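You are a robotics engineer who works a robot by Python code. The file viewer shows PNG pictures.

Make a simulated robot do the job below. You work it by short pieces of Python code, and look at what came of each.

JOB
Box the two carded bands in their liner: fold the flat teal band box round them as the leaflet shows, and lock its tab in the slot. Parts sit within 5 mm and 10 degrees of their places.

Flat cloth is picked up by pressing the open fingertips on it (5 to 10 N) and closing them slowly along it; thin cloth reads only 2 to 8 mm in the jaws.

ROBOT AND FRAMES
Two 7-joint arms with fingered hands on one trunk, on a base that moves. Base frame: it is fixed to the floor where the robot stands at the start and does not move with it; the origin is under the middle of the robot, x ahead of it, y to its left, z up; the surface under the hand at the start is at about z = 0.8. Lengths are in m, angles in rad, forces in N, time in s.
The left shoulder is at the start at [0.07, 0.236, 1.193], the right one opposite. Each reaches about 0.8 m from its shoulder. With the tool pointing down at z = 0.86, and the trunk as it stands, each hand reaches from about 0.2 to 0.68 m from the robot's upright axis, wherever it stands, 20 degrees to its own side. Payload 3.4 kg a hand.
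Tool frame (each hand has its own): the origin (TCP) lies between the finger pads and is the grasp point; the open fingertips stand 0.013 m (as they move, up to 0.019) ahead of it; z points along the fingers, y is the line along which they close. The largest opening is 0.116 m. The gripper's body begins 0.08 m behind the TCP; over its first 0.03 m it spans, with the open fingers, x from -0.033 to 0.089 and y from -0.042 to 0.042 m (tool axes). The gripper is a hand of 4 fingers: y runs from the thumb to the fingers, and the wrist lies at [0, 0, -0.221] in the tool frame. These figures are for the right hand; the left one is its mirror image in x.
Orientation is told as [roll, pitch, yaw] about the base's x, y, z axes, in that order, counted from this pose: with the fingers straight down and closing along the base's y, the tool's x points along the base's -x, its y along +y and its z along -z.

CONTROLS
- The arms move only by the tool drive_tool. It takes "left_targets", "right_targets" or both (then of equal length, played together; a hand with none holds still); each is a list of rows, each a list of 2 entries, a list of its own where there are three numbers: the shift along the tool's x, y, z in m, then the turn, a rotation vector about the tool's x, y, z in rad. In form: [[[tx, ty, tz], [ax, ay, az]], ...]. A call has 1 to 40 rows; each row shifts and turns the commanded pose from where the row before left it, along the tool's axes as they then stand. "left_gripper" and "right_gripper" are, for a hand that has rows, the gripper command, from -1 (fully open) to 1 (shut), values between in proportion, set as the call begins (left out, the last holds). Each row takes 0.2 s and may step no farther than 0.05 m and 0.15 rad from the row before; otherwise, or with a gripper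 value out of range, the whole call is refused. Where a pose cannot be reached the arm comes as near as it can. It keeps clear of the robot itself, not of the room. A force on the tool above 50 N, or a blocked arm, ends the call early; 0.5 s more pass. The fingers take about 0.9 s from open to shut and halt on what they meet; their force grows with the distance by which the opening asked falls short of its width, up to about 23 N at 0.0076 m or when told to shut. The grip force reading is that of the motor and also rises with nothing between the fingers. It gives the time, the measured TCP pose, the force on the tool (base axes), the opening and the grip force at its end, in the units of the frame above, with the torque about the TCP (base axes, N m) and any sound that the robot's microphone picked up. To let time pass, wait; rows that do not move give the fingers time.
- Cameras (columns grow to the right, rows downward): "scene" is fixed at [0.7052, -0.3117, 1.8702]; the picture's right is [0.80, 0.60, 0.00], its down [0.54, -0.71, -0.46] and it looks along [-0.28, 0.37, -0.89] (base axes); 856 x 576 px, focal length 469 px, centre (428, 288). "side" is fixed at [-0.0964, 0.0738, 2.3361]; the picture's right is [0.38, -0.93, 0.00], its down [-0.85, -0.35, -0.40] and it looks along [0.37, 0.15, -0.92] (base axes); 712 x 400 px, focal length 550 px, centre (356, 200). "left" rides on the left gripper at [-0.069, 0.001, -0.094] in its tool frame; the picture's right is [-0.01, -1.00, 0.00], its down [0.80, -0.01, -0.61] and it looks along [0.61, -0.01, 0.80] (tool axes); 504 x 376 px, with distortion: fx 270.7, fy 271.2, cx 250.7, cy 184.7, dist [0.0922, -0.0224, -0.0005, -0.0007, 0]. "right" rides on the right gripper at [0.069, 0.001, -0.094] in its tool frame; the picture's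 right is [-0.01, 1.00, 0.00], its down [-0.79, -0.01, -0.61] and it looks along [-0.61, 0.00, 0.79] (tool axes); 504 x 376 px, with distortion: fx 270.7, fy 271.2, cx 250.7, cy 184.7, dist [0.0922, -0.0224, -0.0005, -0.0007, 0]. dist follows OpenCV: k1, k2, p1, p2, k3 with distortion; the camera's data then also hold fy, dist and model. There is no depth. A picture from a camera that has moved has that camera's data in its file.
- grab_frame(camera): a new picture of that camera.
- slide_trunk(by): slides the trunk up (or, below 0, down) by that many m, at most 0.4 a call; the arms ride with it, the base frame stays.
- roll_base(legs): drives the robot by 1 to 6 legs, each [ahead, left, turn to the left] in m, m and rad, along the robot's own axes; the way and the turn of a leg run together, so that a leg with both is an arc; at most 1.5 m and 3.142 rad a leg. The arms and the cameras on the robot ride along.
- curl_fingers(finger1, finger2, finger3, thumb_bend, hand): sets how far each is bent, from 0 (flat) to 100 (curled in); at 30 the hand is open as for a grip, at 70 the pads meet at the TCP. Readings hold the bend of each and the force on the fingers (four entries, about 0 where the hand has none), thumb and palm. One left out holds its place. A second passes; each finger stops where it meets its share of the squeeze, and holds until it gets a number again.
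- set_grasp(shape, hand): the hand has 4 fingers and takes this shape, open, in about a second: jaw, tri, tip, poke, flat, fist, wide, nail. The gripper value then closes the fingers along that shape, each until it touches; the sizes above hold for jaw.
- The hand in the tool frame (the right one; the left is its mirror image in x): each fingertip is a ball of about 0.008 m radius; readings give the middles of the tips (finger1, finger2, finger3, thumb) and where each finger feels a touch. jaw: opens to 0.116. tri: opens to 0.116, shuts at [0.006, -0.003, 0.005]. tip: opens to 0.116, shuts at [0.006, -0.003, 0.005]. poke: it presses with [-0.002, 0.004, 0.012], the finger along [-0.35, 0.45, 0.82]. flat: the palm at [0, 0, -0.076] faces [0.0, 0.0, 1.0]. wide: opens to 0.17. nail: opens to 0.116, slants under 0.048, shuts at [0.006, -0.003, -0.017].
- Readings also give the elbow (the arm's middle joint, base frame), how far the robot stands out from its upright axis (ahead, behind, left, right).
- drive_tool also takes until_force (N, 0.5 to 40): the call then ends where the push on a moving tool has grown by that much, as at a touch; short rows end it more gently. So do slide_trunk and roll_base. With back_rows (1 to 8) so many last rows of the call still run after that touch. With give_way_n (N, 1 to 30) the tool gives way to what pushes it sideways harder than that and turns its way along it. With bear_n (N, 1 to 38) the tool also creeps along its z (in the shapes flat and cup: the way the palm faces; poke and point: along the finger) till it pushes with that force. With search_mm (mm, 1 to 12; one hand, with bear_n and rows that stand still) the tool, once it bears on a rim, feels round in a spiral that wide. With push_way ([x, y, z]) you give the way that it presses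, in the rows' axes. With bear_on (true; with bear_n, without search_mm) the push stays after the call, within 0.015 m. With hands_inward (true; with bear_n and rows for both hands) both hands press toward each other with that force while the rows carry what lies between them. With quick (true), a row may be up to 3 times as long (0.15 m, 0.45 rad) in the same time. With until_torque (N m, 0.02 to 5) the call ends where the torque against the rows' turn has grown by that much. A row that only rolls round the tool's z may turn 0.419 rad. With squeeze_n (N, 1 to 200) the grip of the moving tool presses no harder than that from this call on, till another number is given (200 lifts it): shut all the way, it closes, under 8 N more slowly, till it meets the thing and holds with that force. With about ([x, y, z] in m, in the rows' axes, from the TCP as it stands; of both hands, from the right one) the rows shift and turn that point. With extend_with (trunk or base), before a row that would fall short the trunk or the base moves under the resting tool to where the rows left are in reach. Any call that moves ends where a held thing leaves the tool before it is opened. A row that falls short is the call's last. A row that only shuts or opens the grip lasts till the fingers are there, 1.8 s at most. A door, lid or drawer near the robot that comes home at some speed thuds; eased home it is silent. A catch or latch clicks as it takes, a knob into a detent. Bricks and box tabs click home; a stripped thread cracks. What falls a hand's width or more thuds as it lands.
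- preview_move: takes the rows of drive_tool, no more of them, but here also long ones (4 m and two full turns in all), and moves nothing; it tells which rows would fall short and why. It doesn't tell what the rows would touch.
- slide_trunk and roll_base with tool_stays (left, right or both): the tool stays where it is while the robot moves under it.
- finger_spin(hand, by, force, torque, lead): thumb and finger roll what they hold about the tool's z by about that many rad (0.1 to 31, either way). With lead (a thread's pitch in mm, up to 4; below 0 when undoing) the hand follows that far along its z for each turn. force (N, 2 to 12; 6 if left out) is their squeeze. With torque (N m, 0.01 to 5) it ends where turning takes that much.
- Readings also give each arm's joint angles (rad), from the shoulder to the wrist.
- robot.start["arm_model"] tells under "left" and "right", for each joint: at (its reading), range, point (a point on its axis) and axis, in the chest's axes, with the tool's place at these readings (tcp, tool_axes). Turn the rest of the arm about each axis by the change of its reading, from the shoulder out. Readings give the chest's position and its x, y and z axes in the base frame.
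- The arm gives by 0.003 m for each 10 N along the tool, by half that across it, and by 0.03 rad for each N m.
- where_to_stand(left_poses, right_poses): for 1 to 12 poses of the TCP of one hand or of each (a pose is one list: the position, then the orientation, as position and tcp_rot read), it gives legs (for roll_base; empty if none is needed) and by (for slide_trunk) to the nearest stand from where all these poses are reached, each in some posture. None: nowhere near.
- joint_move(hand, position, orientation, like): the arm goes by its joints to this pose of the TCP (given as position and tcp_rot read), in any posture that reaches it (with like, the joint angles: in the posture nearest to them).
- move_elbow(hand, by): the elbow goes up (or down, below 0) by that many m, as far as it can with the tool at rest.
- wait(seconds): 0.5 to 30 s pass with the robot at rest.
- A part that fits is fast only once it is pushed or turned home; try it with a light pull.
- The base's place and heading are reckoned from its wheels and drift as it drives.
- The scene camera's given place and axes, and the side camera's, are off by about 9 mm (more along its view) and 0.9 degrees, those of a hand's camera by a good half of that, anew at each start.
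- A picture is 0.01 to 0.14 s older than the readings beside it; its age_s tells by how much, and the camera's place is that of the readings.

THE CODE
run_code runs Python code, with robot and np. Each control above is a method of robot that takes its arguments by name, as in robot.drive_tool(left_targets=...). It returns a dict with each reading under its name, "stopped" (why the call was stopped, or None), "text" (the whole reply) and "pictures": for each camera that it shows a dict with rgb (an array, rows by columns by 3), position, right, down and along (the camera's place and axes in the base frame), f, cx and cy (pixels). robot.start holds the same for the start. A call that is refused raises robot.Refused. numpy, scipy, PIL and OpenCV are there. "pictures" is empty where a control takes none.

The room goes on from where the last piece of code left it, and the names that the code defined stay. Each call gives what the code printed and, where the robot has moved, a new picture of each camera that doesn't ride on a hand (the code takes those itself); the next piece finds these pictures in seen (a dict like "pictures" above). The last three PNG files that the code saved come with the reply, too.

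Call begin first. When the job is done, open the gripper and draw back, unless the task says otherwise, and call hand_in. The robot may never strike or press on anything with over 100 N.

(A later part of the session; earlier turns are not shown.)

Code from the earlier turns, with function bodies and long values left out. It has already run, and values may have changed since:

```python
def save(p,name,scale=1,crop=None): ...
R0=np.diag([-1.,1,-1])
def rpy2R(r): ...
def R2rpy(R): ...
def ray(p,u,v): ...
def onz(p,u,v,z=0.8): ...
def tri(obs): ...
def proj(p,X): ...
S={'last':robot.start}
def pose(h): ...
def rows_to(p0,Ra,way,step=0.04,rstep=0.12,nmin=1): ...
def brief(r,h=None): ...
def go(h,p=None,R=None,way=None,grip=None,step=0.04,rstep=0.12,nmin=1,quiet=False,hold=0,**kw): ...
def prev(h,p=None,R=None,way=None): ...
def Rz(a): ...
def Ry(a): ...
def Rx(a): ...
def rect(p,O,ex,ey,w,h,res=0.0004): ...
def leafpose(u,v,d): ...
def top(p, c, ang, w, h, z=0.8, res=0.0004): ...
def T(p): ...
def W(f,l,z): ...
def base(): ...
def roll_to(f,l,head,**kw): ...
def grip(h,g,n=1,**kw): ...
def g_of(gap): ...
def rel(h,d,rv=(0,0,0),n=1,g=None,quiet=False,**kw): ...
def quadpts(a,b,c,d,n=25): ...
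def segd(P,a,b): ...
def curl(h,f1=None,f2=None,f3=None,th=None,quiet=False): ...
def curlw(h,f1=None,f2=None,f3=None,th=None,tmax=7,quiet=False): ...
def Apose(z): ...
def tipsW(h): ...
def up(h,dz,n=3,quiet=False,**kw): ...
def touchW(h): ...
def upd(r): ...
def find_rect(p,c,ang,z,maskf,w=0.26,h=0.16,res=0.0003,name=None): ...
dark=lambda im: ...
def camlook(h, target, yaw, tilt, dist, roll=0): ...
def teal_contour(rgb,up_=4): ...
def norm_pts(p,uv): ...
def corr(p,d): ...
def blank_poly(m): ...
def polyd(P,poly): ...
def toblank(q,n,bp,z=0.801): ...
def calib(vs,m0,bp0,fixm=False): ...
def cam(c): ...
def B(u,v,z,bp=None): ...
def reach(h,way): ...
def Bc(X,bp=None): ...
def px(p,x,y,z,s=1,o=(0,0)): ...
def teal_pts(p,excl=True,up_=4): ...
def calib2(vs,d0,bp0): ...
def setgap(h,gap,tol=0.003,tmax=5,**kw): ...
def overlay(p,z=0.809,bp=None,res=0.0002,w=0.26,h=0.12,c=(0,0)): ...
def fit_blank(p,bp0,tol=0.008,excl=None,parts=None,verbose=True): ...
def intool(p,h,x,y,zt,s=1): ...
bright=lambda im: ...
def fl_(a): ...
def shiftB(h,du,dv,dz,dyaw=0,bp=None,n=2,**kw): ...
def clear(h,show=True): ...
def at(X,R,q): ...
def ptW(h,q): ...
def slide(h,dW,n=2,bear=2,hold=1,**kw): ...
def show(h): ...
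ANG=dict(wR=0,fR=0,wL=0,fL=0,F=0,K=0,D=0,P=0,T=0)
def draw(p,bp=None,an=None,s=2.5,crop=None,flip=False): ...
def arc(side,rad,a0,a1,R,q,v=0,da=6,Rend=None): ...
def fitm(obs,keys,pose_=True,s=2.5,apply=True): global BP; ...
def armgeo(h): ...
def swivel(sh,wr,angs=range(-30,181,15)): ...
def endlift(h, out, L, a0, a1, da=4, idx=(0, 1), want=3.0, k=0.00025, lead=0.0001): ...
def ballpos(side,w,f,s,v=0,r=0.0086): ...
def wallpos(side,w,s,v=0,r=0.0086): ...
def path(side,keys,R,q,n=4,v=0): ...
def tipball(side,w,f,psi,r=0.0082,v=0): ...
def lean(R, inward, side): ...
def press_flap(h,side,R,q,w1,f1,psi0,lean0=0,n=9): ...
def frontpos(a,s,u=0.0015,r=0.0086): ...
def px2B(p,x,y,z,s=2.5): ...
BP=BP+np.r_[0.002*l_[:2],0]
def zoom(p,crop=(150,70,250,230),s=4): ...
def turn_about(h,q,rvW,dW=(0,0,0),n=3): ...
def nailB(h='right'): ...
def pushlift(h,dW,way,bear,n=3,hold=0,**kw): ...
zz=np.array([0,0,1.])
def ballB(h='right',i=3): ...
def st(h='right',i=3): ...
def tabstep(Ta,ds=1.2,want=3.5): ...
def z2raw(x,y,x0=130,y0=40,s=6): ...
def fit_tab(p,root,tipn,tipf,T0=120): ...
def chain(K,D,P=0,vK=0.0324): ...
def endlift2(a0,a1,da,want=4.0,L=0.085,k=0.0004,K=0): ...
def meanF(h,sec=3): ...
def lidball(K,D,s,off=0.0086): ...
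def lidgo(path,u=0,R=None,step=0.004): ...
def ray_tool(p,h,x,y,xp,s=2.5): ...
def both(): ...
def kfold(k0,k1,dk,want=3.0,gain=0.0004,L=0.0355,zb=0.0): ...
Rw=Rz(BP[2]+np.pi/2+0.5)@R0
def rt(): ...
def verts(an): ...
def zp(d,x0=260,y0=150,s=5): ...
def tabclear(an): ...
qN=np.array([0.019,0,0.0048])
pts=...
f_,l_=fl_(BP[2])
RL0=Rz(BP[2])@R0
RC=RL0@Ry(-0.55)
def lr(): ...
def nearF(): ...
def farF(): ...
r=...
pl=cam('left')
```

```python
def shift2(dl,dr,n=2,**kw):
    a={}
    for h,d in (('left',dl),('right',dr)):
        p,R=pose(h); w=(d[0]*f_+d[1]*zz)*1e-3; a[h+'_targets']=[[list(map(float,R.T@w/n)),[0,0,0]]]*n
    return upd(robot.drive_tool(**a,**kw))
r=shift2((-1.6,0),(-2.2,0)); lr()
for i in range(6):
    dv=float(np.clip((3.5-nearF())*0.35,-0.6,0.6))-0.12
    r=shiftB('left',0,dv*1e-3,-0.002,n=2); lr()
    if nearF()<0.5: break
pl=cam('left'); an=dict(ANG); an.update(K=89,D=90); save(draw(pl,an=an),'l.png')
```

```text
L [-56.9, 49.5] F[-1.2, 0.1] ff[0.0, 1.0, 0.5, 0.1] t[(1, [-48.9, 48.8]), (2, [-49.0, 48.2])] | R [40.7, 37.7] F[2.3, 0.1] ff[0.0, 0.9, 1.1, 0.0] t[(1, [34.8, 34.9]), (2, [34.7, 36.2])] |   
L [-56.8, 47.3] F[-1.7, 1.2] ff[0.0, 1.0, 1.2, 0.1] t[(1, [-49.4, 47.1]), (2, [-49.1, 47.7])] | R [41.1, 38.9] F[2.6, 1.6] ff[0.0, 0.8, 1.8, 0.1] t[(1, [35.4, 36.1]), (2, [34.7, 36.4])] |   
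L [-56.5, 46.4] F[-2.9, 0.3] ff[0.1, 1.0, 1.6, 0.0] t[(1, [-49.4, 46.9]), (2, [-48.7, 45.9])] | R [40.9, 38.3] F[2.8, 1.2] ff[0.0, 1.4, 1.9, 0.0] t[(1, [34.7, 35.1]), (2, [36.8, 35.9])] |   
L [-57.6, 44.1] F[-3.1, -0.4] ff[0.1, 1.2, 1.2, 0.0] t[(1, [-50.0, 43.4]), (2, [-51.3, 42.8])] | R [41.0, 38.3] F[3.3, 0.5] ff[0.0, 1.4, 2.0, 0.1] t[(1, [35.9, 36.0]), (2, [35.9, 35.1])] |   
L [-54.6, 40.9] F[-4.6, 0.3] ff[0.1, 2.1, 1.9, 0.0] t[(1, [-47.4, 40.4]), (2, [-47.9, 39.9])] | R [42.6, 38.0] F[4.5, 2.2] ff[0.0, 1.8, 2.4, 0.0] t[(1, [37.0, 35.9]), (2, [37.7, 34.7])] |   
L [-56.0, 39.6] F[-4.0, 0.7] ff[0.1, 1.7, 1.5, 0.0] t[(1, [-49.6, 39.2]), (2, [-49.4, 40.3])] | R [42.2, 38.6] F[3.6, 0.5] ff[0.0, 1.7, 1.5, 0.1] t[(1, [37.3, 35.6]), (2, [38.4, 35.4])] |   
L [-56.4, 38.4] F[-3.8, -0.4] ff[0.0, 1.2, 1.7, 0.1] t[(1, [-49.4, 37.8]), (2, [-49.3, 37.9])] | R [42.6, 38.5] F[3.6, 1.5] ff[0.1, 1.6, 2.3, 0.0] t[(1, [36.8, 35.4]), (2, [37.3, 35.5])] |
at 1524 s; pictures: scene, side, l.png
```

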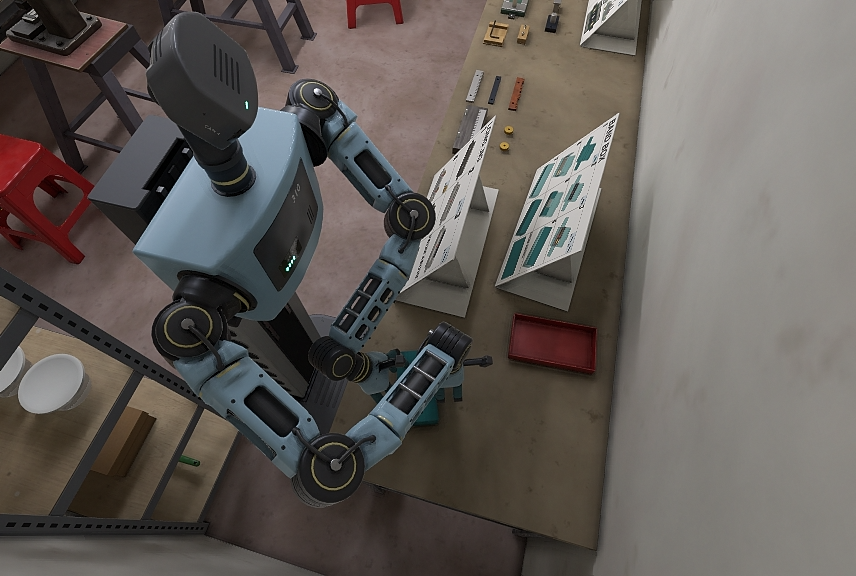

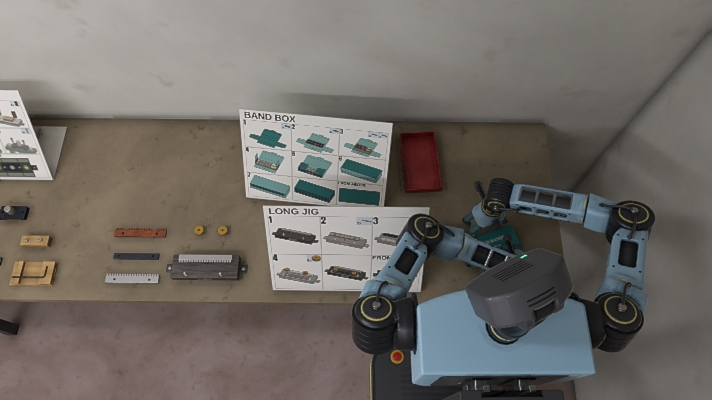

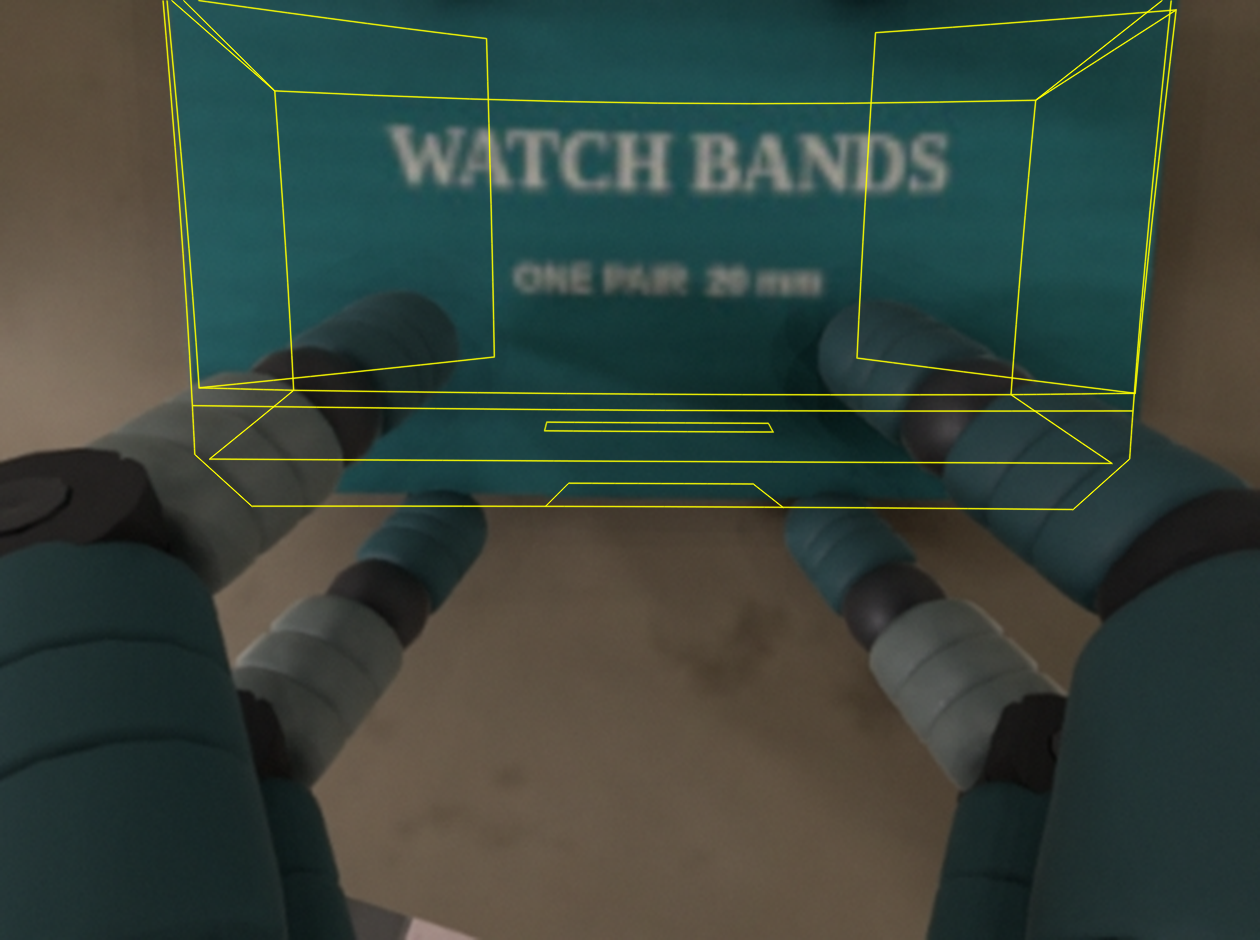

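```python
r=shift2((-1.5,-0.8),(-2.6,0)); lr()
for i in range(3):
    dv=float(np.clip((4.5-nearF())*0.35,-0.5,0.6))
    r=shiftB('left',0,dv*1e-3,-0.0015,n=2); lr()
    if nearF()<0.5: break
meanF('left',2)
pl=cam('left'); an=dict(ANG); an.update(K=89,D=91,P=10); save(draw(pl,an=an),'l.png')
```

```text
L [-57.8, 37.9] F[-3.7, 0.1] ff[0.0, 1.7, 2.2, 0.0] t[(1, [-50.5, 37.8]), (2, [-50.6, 37.9])] | R [38.5, 39.6] F[5.0, 3.8] ff[0.0, 2.4, 3.4, 0.0] t[(1, [33.0, 36.8]), (2, [33.5, 36.6])] |   
L [-58.4, 34.8] F[-4.2, 0.3] ff[0.0, 2.6, 2.4, 0.1] t[(1, [-51.3, 35.1]), (2, [-52.4, 36.0])] | R [38.5, 39.6] F[5.4, 2.7] ff[0.0, 2.7, 3.6, 0.1] t[(1, [32.9, 37.3]), (2, [33.5, 36.1])] |   
L [-58.8, 34.0] F[-4.9, 0.5] ff[0.0, 2.3, 2.6, 0.0] t[(1, [-51.5, 33.8]), (2, [-51.9, 34.9])] | R [38.5, 39.7] F[6.3, 2.9] ff[0.1, 2.6, 3.5, 0.0] t[(1, [32.9, 36.5]), (2, [33.4, 36.8])] |   
L [-58.7, 32.1] F[-4.9, 0.9] ff[0.1, 2.2, 1.8, 0.0] t[(1, [-50.7, 32.8]), (2, [-51.8, 34.3])] | R [38.4, 39.6] F[5.3, 2.6] ff[0.0, 2.5, 3.5, 0.1] t[(1, [32.6, 36.8]), (2, [33.2, 36.0])] |   
t 1530.2 left [ 0.38 -4.4   0.44] [0.0, 2.2, 2.2, 0.0, 0.0, 0.0] right [0.31 5.32 2.75] [0.1, 2.6, 3.0, 0.0, 0.0, 0.1]
at 1530 s; pictures: scene, side, l.png
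```

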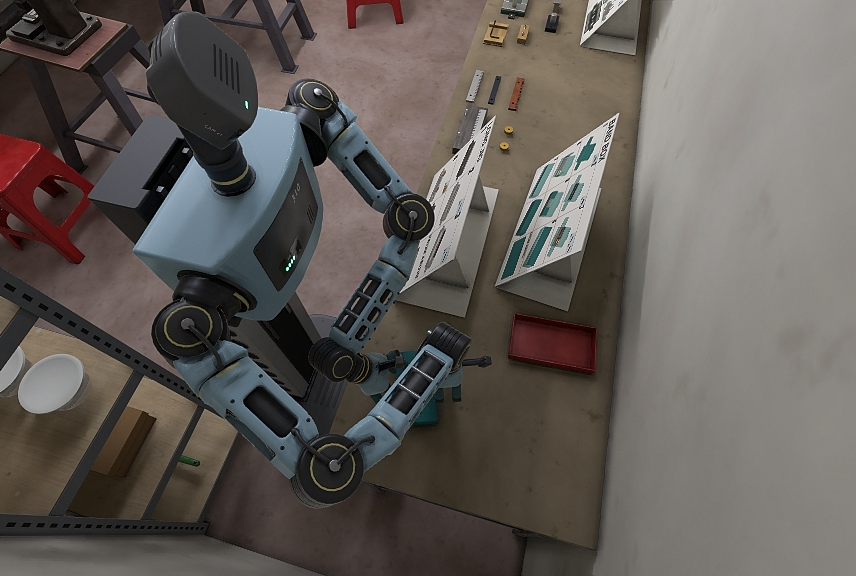

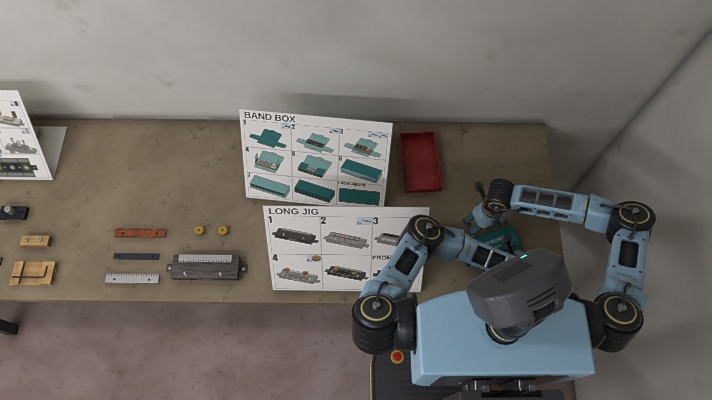

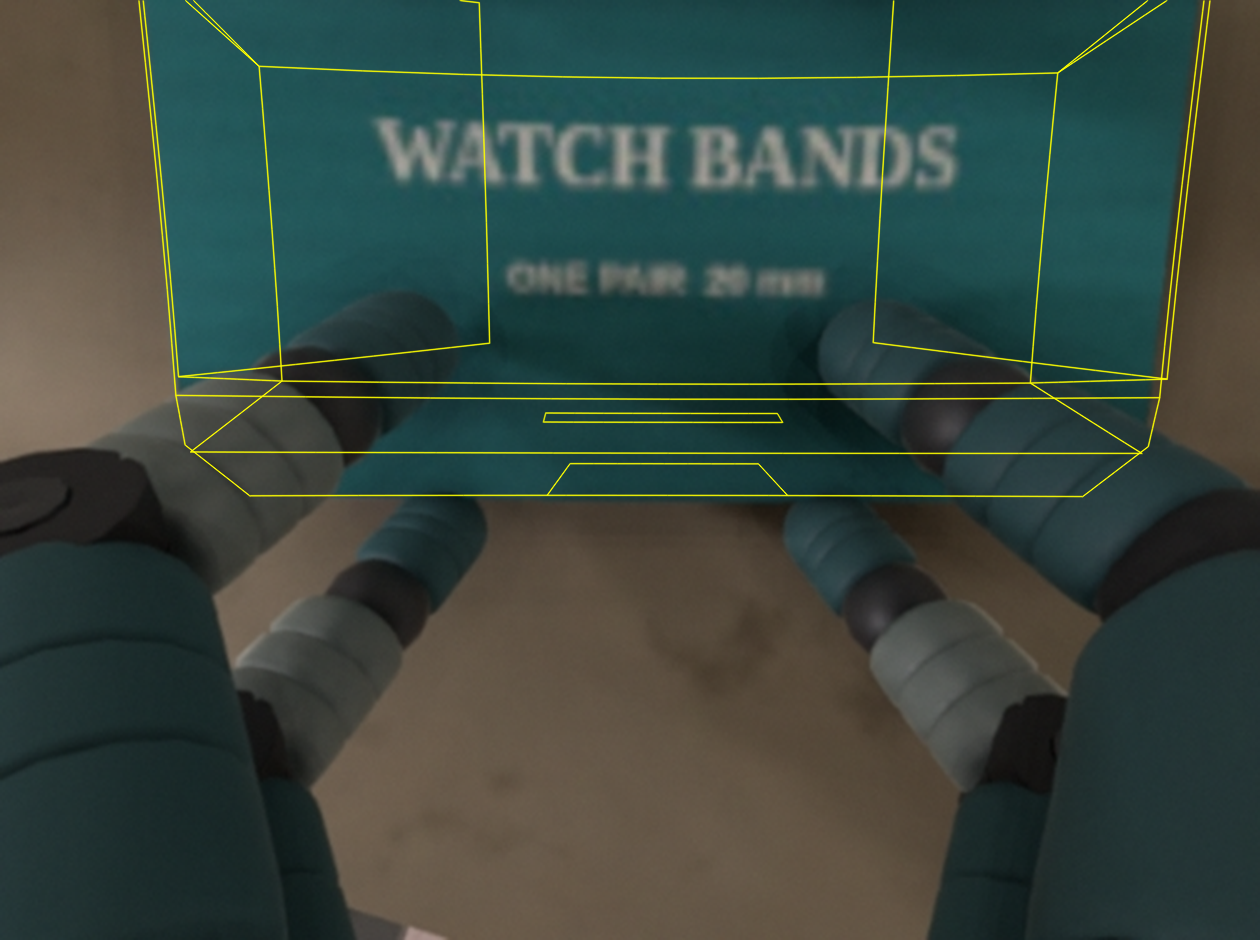

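```python
for i in range(6):
    fr=S['last']['right_finger forces']; tp=Bc(tipsW('right'))[[1,2]].mean(0)
    dr=float(np.clip((0.0385-tp[1])*1000*0.6,-0.8,0.5))
    r=shift2((1.2,0),(dr,0)); lr()
    if nearF()>11 or nearF()<0.5 or r['stopped']: break
pl=cam('left'); save(draw(pl,an=an),'l.png')
```

```text
L [-58.3, 32.3] F[-4.1, 1.2] ff[0.1, 2.2, 2.1, 0.0] t[(1, [-50.6, 33.1]), (2, [-52.2, 33.2])] | R [38.3, 39.9] F[4.4, 3.3] ff[0.1, 2.5, 3.1, 0.1] t[(1, [32.7, 35.8]), (2, [33.5, 37.0])] |   
L [-57.6, 31.8] F[-6.2, -0.1] ff[0.0, 2.8, 3.3, 0.0] t[(1, [-50.8, 34.3]), (2, [-50.8, 32.4])] | R [38.6, 40.0] F[5.9, 3.4] ff[0.0, 2.9, 3.6, 0.1] t[(1, [33.3, 36.6]), (2, [33.6, 36.5])] |   
L [-57.6, 32.9] F[-6.5, -0.2] ff[0.0, 3.6, 3.2, 0.0] t[(1, [-50.2, 33.1]), (2, [-50.0, 33.1])] | R [39.9, 39.3] F[7.9, 4.1] ff[0.0, 3.6, 4.2, 0.0] t[(1, [33.7, 35.0]), (2, [34.7, 35.8])] |   
L [-56.7, 31.3] F[-9.0, 0.5] ff[0.0, 4.7, 4.5, 0.0] t[(1, [-49.5, 32.1]), (2, [-49.6, 32.5])] | R [40.1, 39.4] F[9.5, 2.2] ff[0.0, 4.5, 4.4, 0.1] t[(1, [35.7, 35.4]), (2, [36.3, 34.9])] |   
L [-56.5, 31.3] F[-10.3, -0.7] ff[0.1, 5.5, 4.6, 0.1] t[(1, [-49.8, 31.7]), (2, [-50.4, 33.4])] | R [40.1, 39.7] F[10.6, 3.7] ff[0.0, 5.7, 5.8, 0.0] t[(1, [36.6, 35.5]), (2, [35.7, 36.1])] |   
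L [-51.9, 32.3] F[-4.4, 0.1] ff[1.2, 1.5, 2.1, 0.0] t[(0, [-19.3, 43.1]), (1, [-51.3, 44.8]), (2, [-50.6, 44.4])] | R [36.3, 39.3] F[5.3, 3.6] ff[0.0, 2.1, 5.1, 0.1] t[(1, [32.1, 35.3]), (2, [32.6, 34.3])] |
at 1535 s; pictures: scene, side, l.png
```

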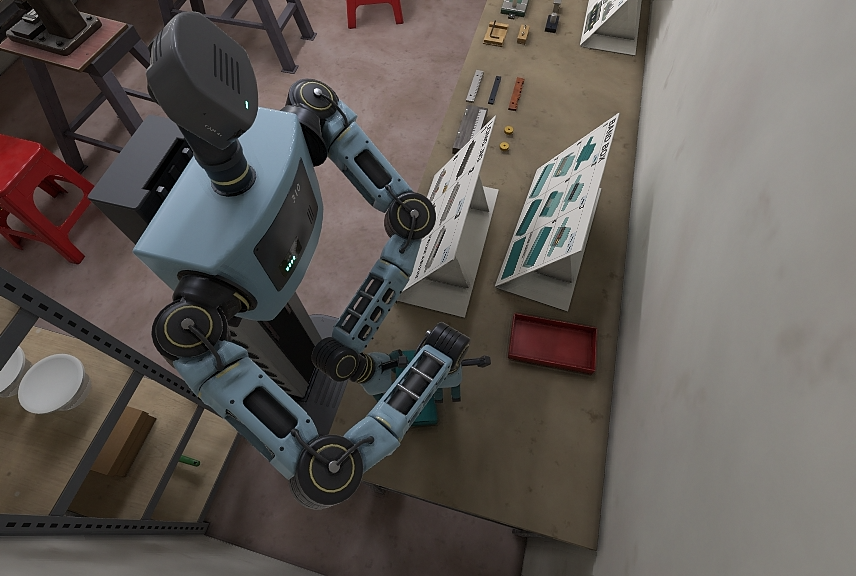

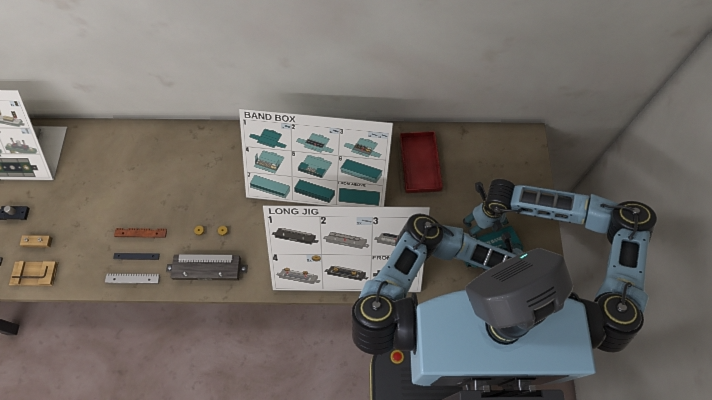

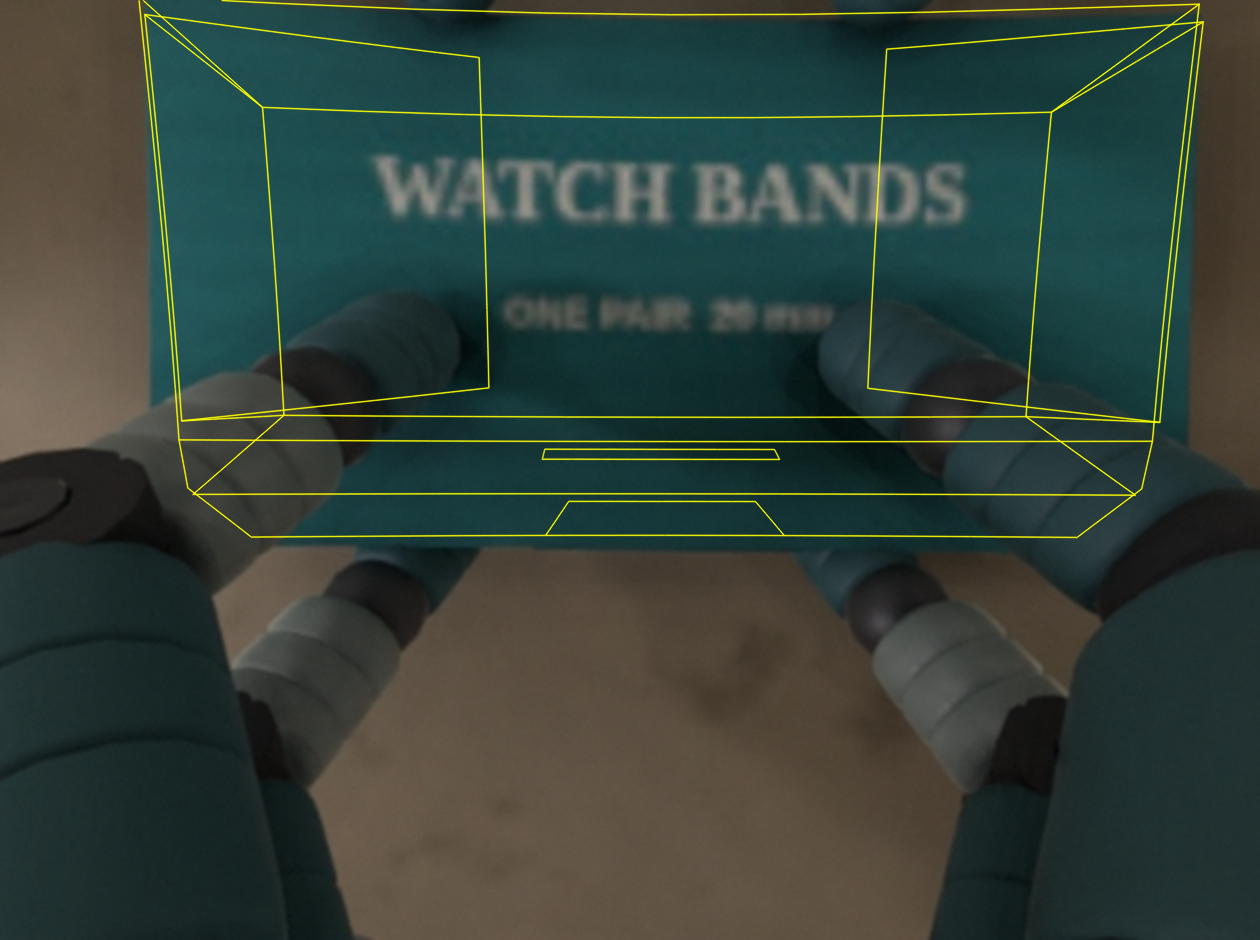

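```python
r=shift2((-5,1),(2.0,0),n=3); lr()
r=shift2((-7,6),(0.8,-0.5),n=3); lr()
go('left',way=[(at(B(0.006,-0.066,0.850),RC,qN),RC)],step=0.004,quiet=True); lr()
go('left',way=[(at(B(0.006,-0.060,0.850),RC,qN),RC)],step=0.003,quiet=True); lr()
for i in range(6):
    r=shiftB('left',0,0.001,0,n=1); lr()
    if nearF()>0.9: break
pl=cam('left'); an=dict(ANG); an.update(K=89,D=83,P=0); save(draw(pl,an=an),'l.png')
```

```text
L [-54.6, 32.2] F[-0.3, 0.6] ff[0.4, 0.0, 0.3, 0.0] t[(0, [-21.3, 42.4])] | R [36.2, 39.0] F[1.9, 4.3] ff[0.0, 2.0, 2.4, 0.0] t[(1, [31.1, 35.4]), (2, [31.7, 34.9])] |   
L [-62.2, 38.7] F[0.4, -0.2] ff[0.1, 0.1, 0.0, 0.0] tNone | R [38.2, 38.7] F[1.5, 1.2] ff[0.0, 0.7, 0.8, 0.0] t[(1, [31.4, 36.5]), (2, [32.6, 37.4])] |   
L [-66.7, 49.5] F[-0.5, 1.2] ff[0.1, 0.0, 0.1, 0.1] tNone | R [38.4, 38.8] F[1.0, 0.2] ff[0.1, 0.6, 0.5, 0.1] t[(1, [32.1, 37.1]), (2, [32.1, 36.9])] |   
L [-60.0, 48.2] F[-3.1, 0.2] ff[0.0, 1.2, 1.8, 0.1] t[(1, [-50.9, 43.7]), (2, [-51.2, 43.8])] | R [38.1, 38.2] F[3.4, 0.3] ff[0.0, 1.8, 1.7, 0.1] t[(1, [32.3, 35.3]), (2, [32.0, 35.6])] |   
L [-60.0, 48.3] F[-2.9, 0.4] ff[0.0, 1.0, 2.0, 0.0] t[(1, [-50.7, 44.0]), (2, [-50.7, 44.2])] | R [38.2, 38.0] F[3.2, 1.2] ff[0.1, 1.7, 1.2, 0.0] t[(1, [32.1, 36.0]), (2, [31.9, 35.8])] |
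at 1540 s; pictures: scene, side, l.png
```

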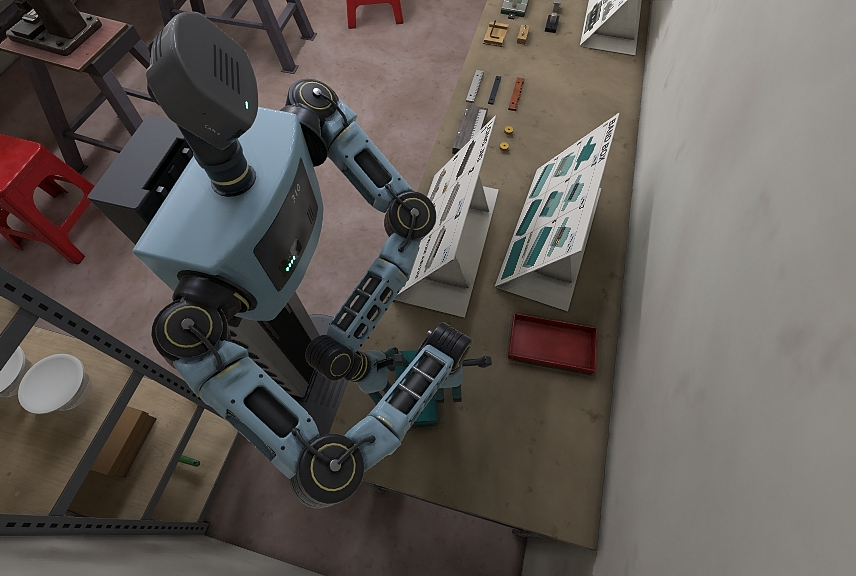

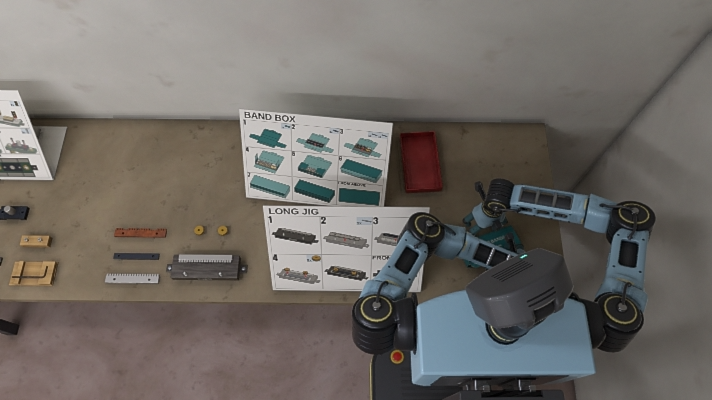

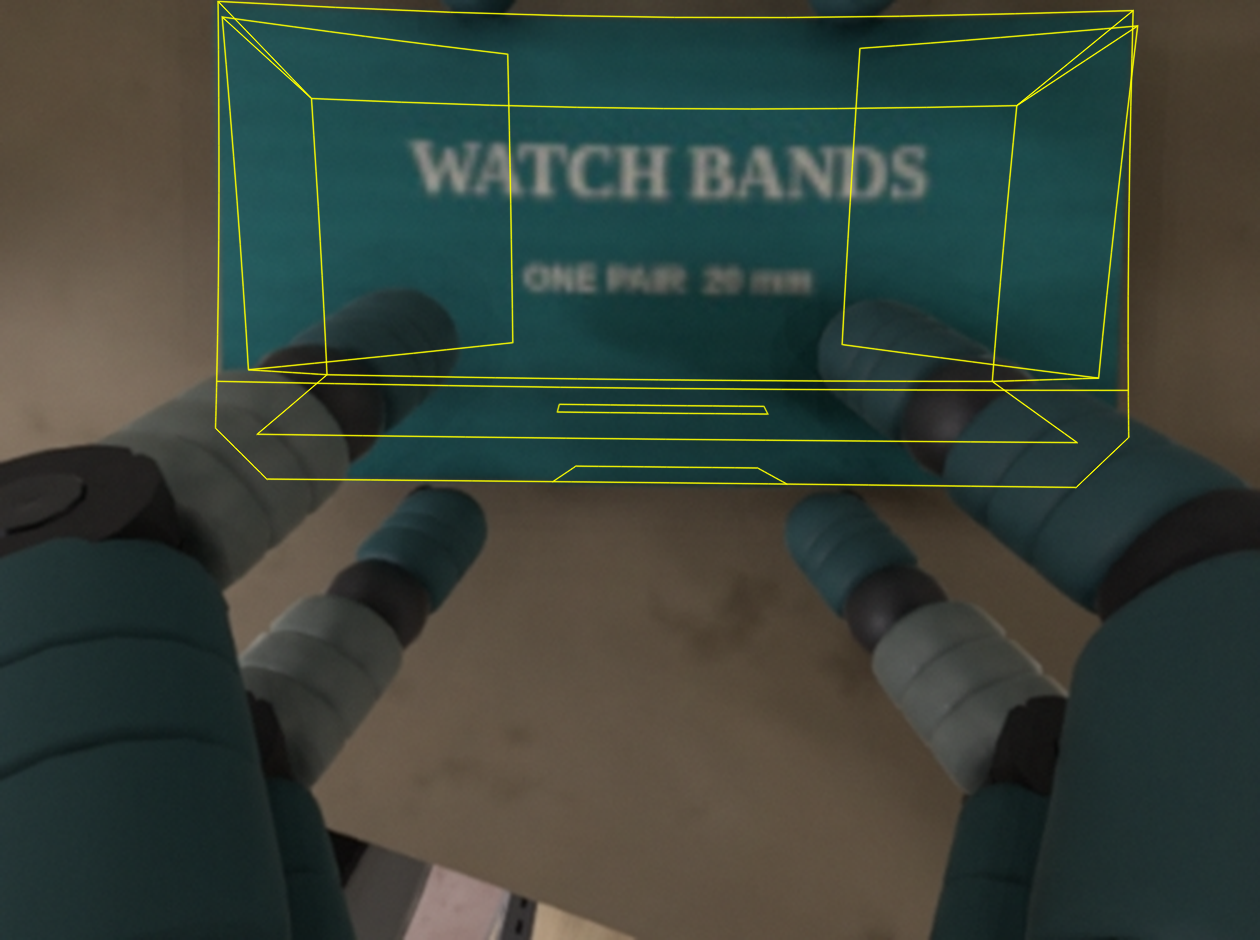

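```python
r=shiftB('left',0,-0.005,0,n=2); lr()
r=shiftB('left',0,0,-0.0022,n=2); lr()
for i in range(8):
    r=shiftB('left',0,0.0012,0,n=1); lr()
    if nearF()>1.5: break
pl=cam('left'); save(zoom(pl,(130,170,380,240),5),'z.png')
```

```text
L [-63.7, 47.9] F[-0.9, 0.8] ff[0.0, 0.0, 0.1, 0.0] tNone | R [37.8, 38.2] F[0.5, 1.1] ff[0.0, 0.6, 0.4, 0.0] t[(1, [32.3, 35.9]), (2, [31.6, 36.5])] |   
L [-63.8, 47.5] F[-0.4, -0.9] ff[0.0, 0.1, 0.0, 0.1] tNone | R [37.9, 38.2] F[0.3, 1.2] ff[0.0, 0.5, 0.2, 0.1] t[(1, [31.0, 35.9]), (2, [31.6, 35.5])] |   
L [-62.6, 46.2] F[-0.4, 0.3] ff[0.0, 0.0, 0.3, 0.0] tNone | R [38.0, 38.1] F[0.8, 0.3] ff[0.0, 0.4, 0.3, 0.1] t[(1, [30.6, 35.9])] |   
L [-62.3, 45.9] F[-1.0, 0.7] ff[0.1, 0.1, 0.8, 0.0] t[(2, [-52.8, 40.9])] | R [38.4, 38.1] F[1.1, 0.2] ff[0.0, 0.7, 0.3, 0.1] t[(1, [32.2, 36.4]), (2, [31.6, 34.8])] |   
L [-61.4, 47.5] F[-1.5, -0.2] ff[0.1, 0.7, 1.3, 0.0] t[(1, [-52.3, 42.8]), (2, [-52.4, 43.7])] | R [38.6, 37.7] F[2.7, 0.7] ff[0.0, 1.6, 1.2, 0.0] t[(1, [32.1, 35.9]), (2, [32.2, 35.5])] |
at 1543 s; pictures: scene, side, z.png
```

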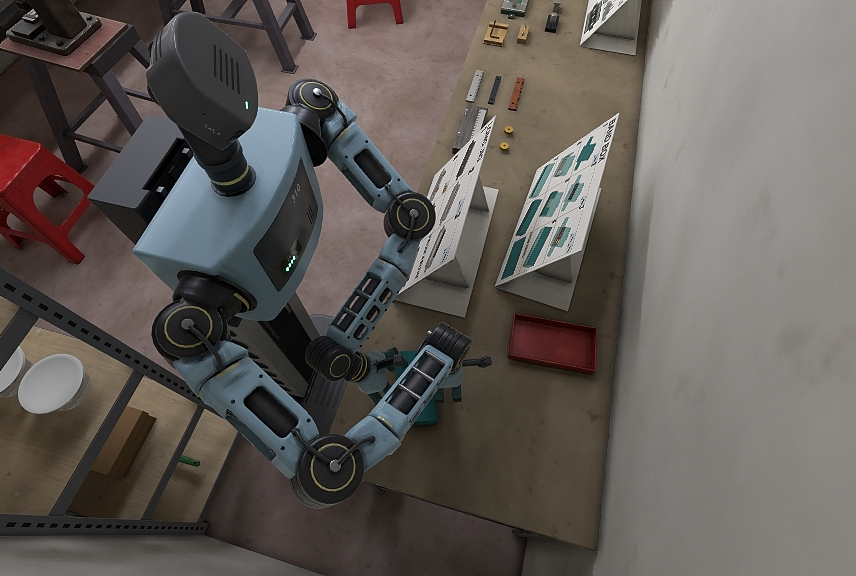

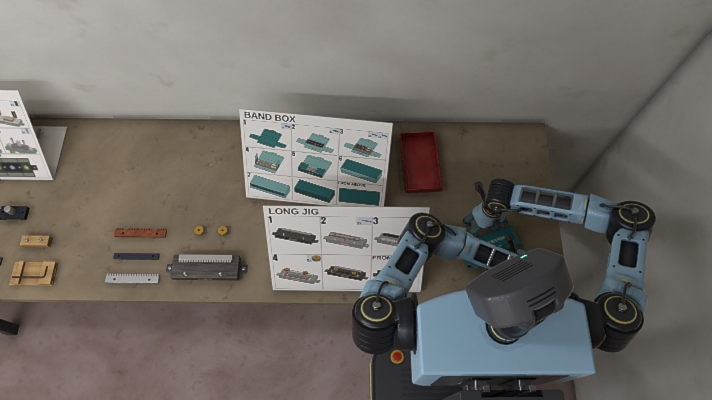

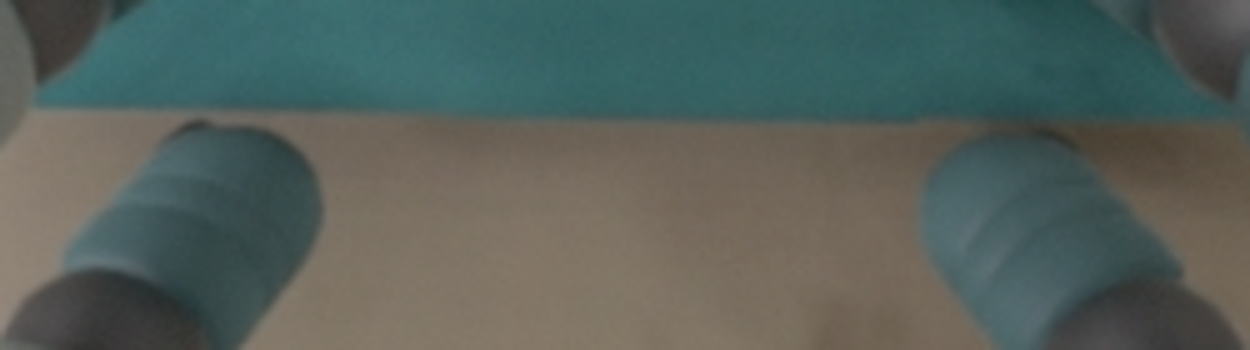

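```python
r=shiftB('left',0,-0.005,0,n=2); lr()
go('left',way=[(at(B(0.006,-0.066,0.8435),RC,qN),RC)],step=0.002,quiet=True,hold=1); lr()
for i in range(9):
    r=shiftB('left',0,0.0012,0,n=1); lr()
    if nearF()>1.5: break
pl=cam('left'); save(zoom(pl,(130,170,380,240),5),'z.png')
```

```text
L [-64.8, 47.4] F[-0.1, -0.8] ff[0.0, 0.1, 0.0, 0.0] tNone | R [38.1, 37.5] F[1.2, 0.6] ff[0.1, 0.5, 0.4, 0.0] t[(1, [32.3, 36.4]), (2, [31.1, 35.6])] |   
L [-65.7, 42.3] F[-0.3, -0.9] ff[0.0, 0.0, 0.0, 0.1] tNone | R [38.1, 37.4] F[0.9, 0.1] ff[0.0, 0.4, 0.4, 0.0] t[(1, [30.8, 36.3])] |   
L [-66.1, 43.1] F[-0.4, -0.4] ff[0.0, 0.0, 0.1, 0.1] tNone | R [38.2, 37.4] F[1.4, 0.2] ff[0.1, 0.6, 0.4, 0.0] t[(1, [30.7, 37.2])] |   
L [-65.2, 42.3] F[0.1, 0.7] ff[0.0, 0.1, 0.1, 0.0] tNone | R [38.6, 37.8] F[1.4, 0.2] ff[0.0, 0.3, 0.2, 0.1] t[(1, [30.7, 36.0])] |   
L [-62.9, 42.8] F[-0.1, 1.2] ff[0.0, 0.0, 0.0, 0.0] tNone | R [38.7, 37.9] F[0.4, 0.2] ff[0.0, 0.3, 0.3, 0.0] t[(1, [31.1, 35.6])] |   
L [-61.7, 42.4] F[0.7, 1.2] ff[0.0, 0.1, 0.0, 0.0] tNone | R [38.7, 37.9] F[0.6, -0.5] ff[0.0, 0.3, 0.2, 0.0] t[(1, [31.4, 36.0])] |   
L [-59.4, 41.5] F[0.0, 0.1] ff[0.1, 0.2, 0.5, 0.0] t[(2, [-51.3, 40.6])] | R [38.8, 37.9] F[1.2, 0.3] ff[0.0, 0.6, 0.5, 0.0] t[(1, [32.0, 35.9]), (2, [32.0, 35.5])] |   
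L [-60.1, 43.4] F[-3.0, 0.2] ff[0.0, 0.8, 1.4, 0.1] t[(1, [-52.0, 42.9]), (2, [-51.7, 42.4])] | R [38.7, 37.4] F[2.8, 0.5] ff[0.1, 1.4, 1.2, 0.0] t[(1, [32.8, 36.7]), (2, [31.7, 36.0])] |
at 1549 s; pictures: scene, side, z.png
```

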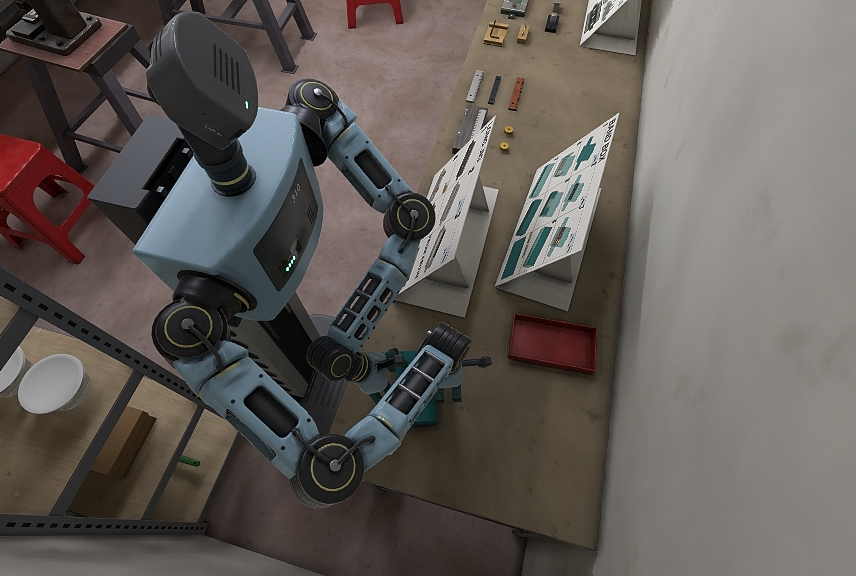

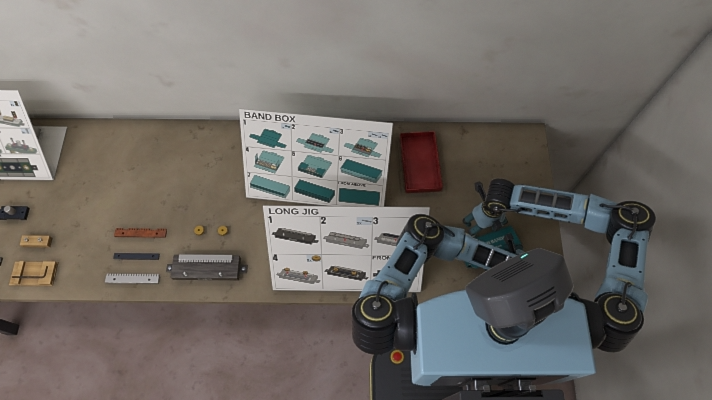

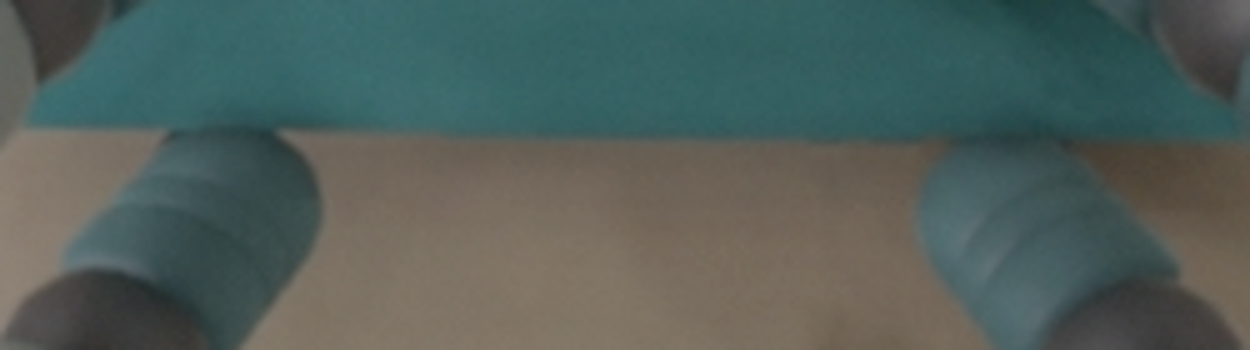

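```python
def offs(n=3):
    o=[]
    for k in range(n):
        upd(robot.wait(seconds=0.5)); t=touchW('left'); tp=tipsW('left')
        for i in (1,2):
            if t and t[i] is not None: o.append((Bc(t[i])-Bc(tp[i]))[1:]*1000)
    return np.mean(o,0) if o else None
zt=0.8442
for att in range(5):
    r=shiftB('left',0,-0.005,0,n=2)
    go('left',way=[(at(B(0.006,-0.0655,zt),RC,qN),RC)],step=0.002,quiet=True,hold=1)
    r=shiftB('left',0,0.008,0,n=8,until_force=1.2); lr()
    if nearF()<1.0: r=shiftB('left',0,0.001,0,n=1); lr()
    o=offs(); print('attempt',att,zt,o)
    if o is None: zt-=0.001; continue
    if -3.3<o[1]<-1.6 and o[0]<8.6: break
    zt+=0.0008 if o[1]>=-1.6 else -0.0008
pl=cam('left'); save(zoom(pl,(130,170,380,240),5),'z.png')
```

```text
L [-59.0, 45.7] F[0.0, -0.2] ff[0.0, 0.0, 0.0, 0.1] tNone | R [38.0, 38.2] F[-0.1, 0.0] ff[0.0, 0.3, 0.2, 0.1] tNone |   
L [-57.8, 47.4] F[0.5, -0.2] ff[0.1, 0.0, 0.1, 0.0] tNone | R [38.0, 38.2] F[-0.4, -0.1] ff[0.0, 0.2, 0.2, 0.1] tNone |   
attempt 0 0.8442 None
L [-58.7, 42.8] F[0.8, 0.1] ff[0.0, 0.1, 0.1, 0.1] tNone | R [38.0, 38.2] F[0.4, 0.0] ff[0.1, 0.3, 0.2, 0.0] tNone |   
L [-58.5, 42.7] F[-0.5, 0.9] ff[0.1, 0.1, 0.3, 0.0] tNone | R [38.0, 38.2] F[0.7, 0.2] ff[0.0, 0.3, 0.2, 0.0] t[(1, [31.3, 36.3])] |   
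attempt 1 0.8432 None
L [-57.9, 43.8] F[0.4, 0.1] ff[0.0, 0.2, 0.0, 0.1] tNone | R [38.0, 38.2] F[-0.2, -0.1] ff[0.1, 0.3, 0.2, 0.1] tNone |   
L [-57.9, 44.0] F[0.6, 0.6] ff[0.0, 0.1, 0.0, 0.0] tNone | R [38.0, 38.2] F[0.6, 0.1] ff[0.0, 0.4, 0.1, 0.0] tNone |   
attempt 2 0.8422 None
L t 1571.3 p [0.4808, -0.1287, 0.856] rpy [0.001, -0.549, 0.722] F [-0.7, 0.7, 0.2] gap 0.0538 gf 0.0 ff [0.0, 0.3, 0.1, 0.0, 0.0, 0.0]
  STOPPED: stopped in row 8 (left hand): the force on the tool changed by as much as was asked; the commanded pose now lies on the row's line, as far along as the tool got
L [-61.7, 41.5] F[-0.1, 0.2] ff[0.0, 0.3, 0.1, 0.0] tNone | R [38.2, 38.2] F[0.9, 0.9] ff[0.0, 0.6, 0.5, 0.0] t[(1, [33.0, 36.6]), (2, [31.4, 36.0])] |  stopped in row 8 (left hand): the force on the tool changed by as much as was asked; the commanded pose now lies on the row's line, as far along as the tool got 
L [-61.7, 41.4] F[-1.4, -0.9] ff[0.1, 0.6, 0.3, 0.0] t[(1, [-52.0, 36.1]), (2, [-52.4, 36.2])] | R [38.5, 37.6] F[0.5, 0.5] ff[0.0, 0.8, 0.5, 0.0] t[(1, [32.1, 36.3]), (2, [31.3, 36.0])] |   
attempt 3 0.8412 [ 9.2048 -4.2001]
L t 1577.3 p [0.4803, -0.1266, 0.855] rpy [-0.001, -0.55, 0.724] F [-0.6, 0.0, 0.1] gap 0.0539 gf 0.2 ff [0.0, 0.3, 0.1, 0.1, 0.1, 0.0]
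  STOPPED: stopped in row 8 (left hand): the force on the tool changed by as much as was asked; the commanded pose now lies on the row's line, as far along as the tool got
L [-60.9, 41.0] F[-0.4, 0.1] ff[0.0, 0.3, 0.1, 0.1] tNone | R [38.1, 38.6] F[0.5, 1.2] ff[0.1, 0.8, 0.4, 0.0] t[(1, [32.3, 36.0]), (2, [31.4, 36.5])] |  stopped in row 8 (left hand): the force on the tool changed by as much as was asked; the commanded pose now lies on the row's line, as far along as the tool got 
L [-61.0, 40.9] F[-0.6, 0.1] ff[0.0, 0.3, 0.3, 0.1] t[(1, [-52.4, 39.3])] | R [38.4, 38.4] F[0.7, 1.0] ff[0.1, 0.6, 0.4, 0.0] t[(1, [32.4, 36.4]), (2, [31.5, 36.2])] |   
attempt 4 0.8403999999999999 [ 8.095  -1.9278]
at 1579 s; pictures: scene, side, z.png
```

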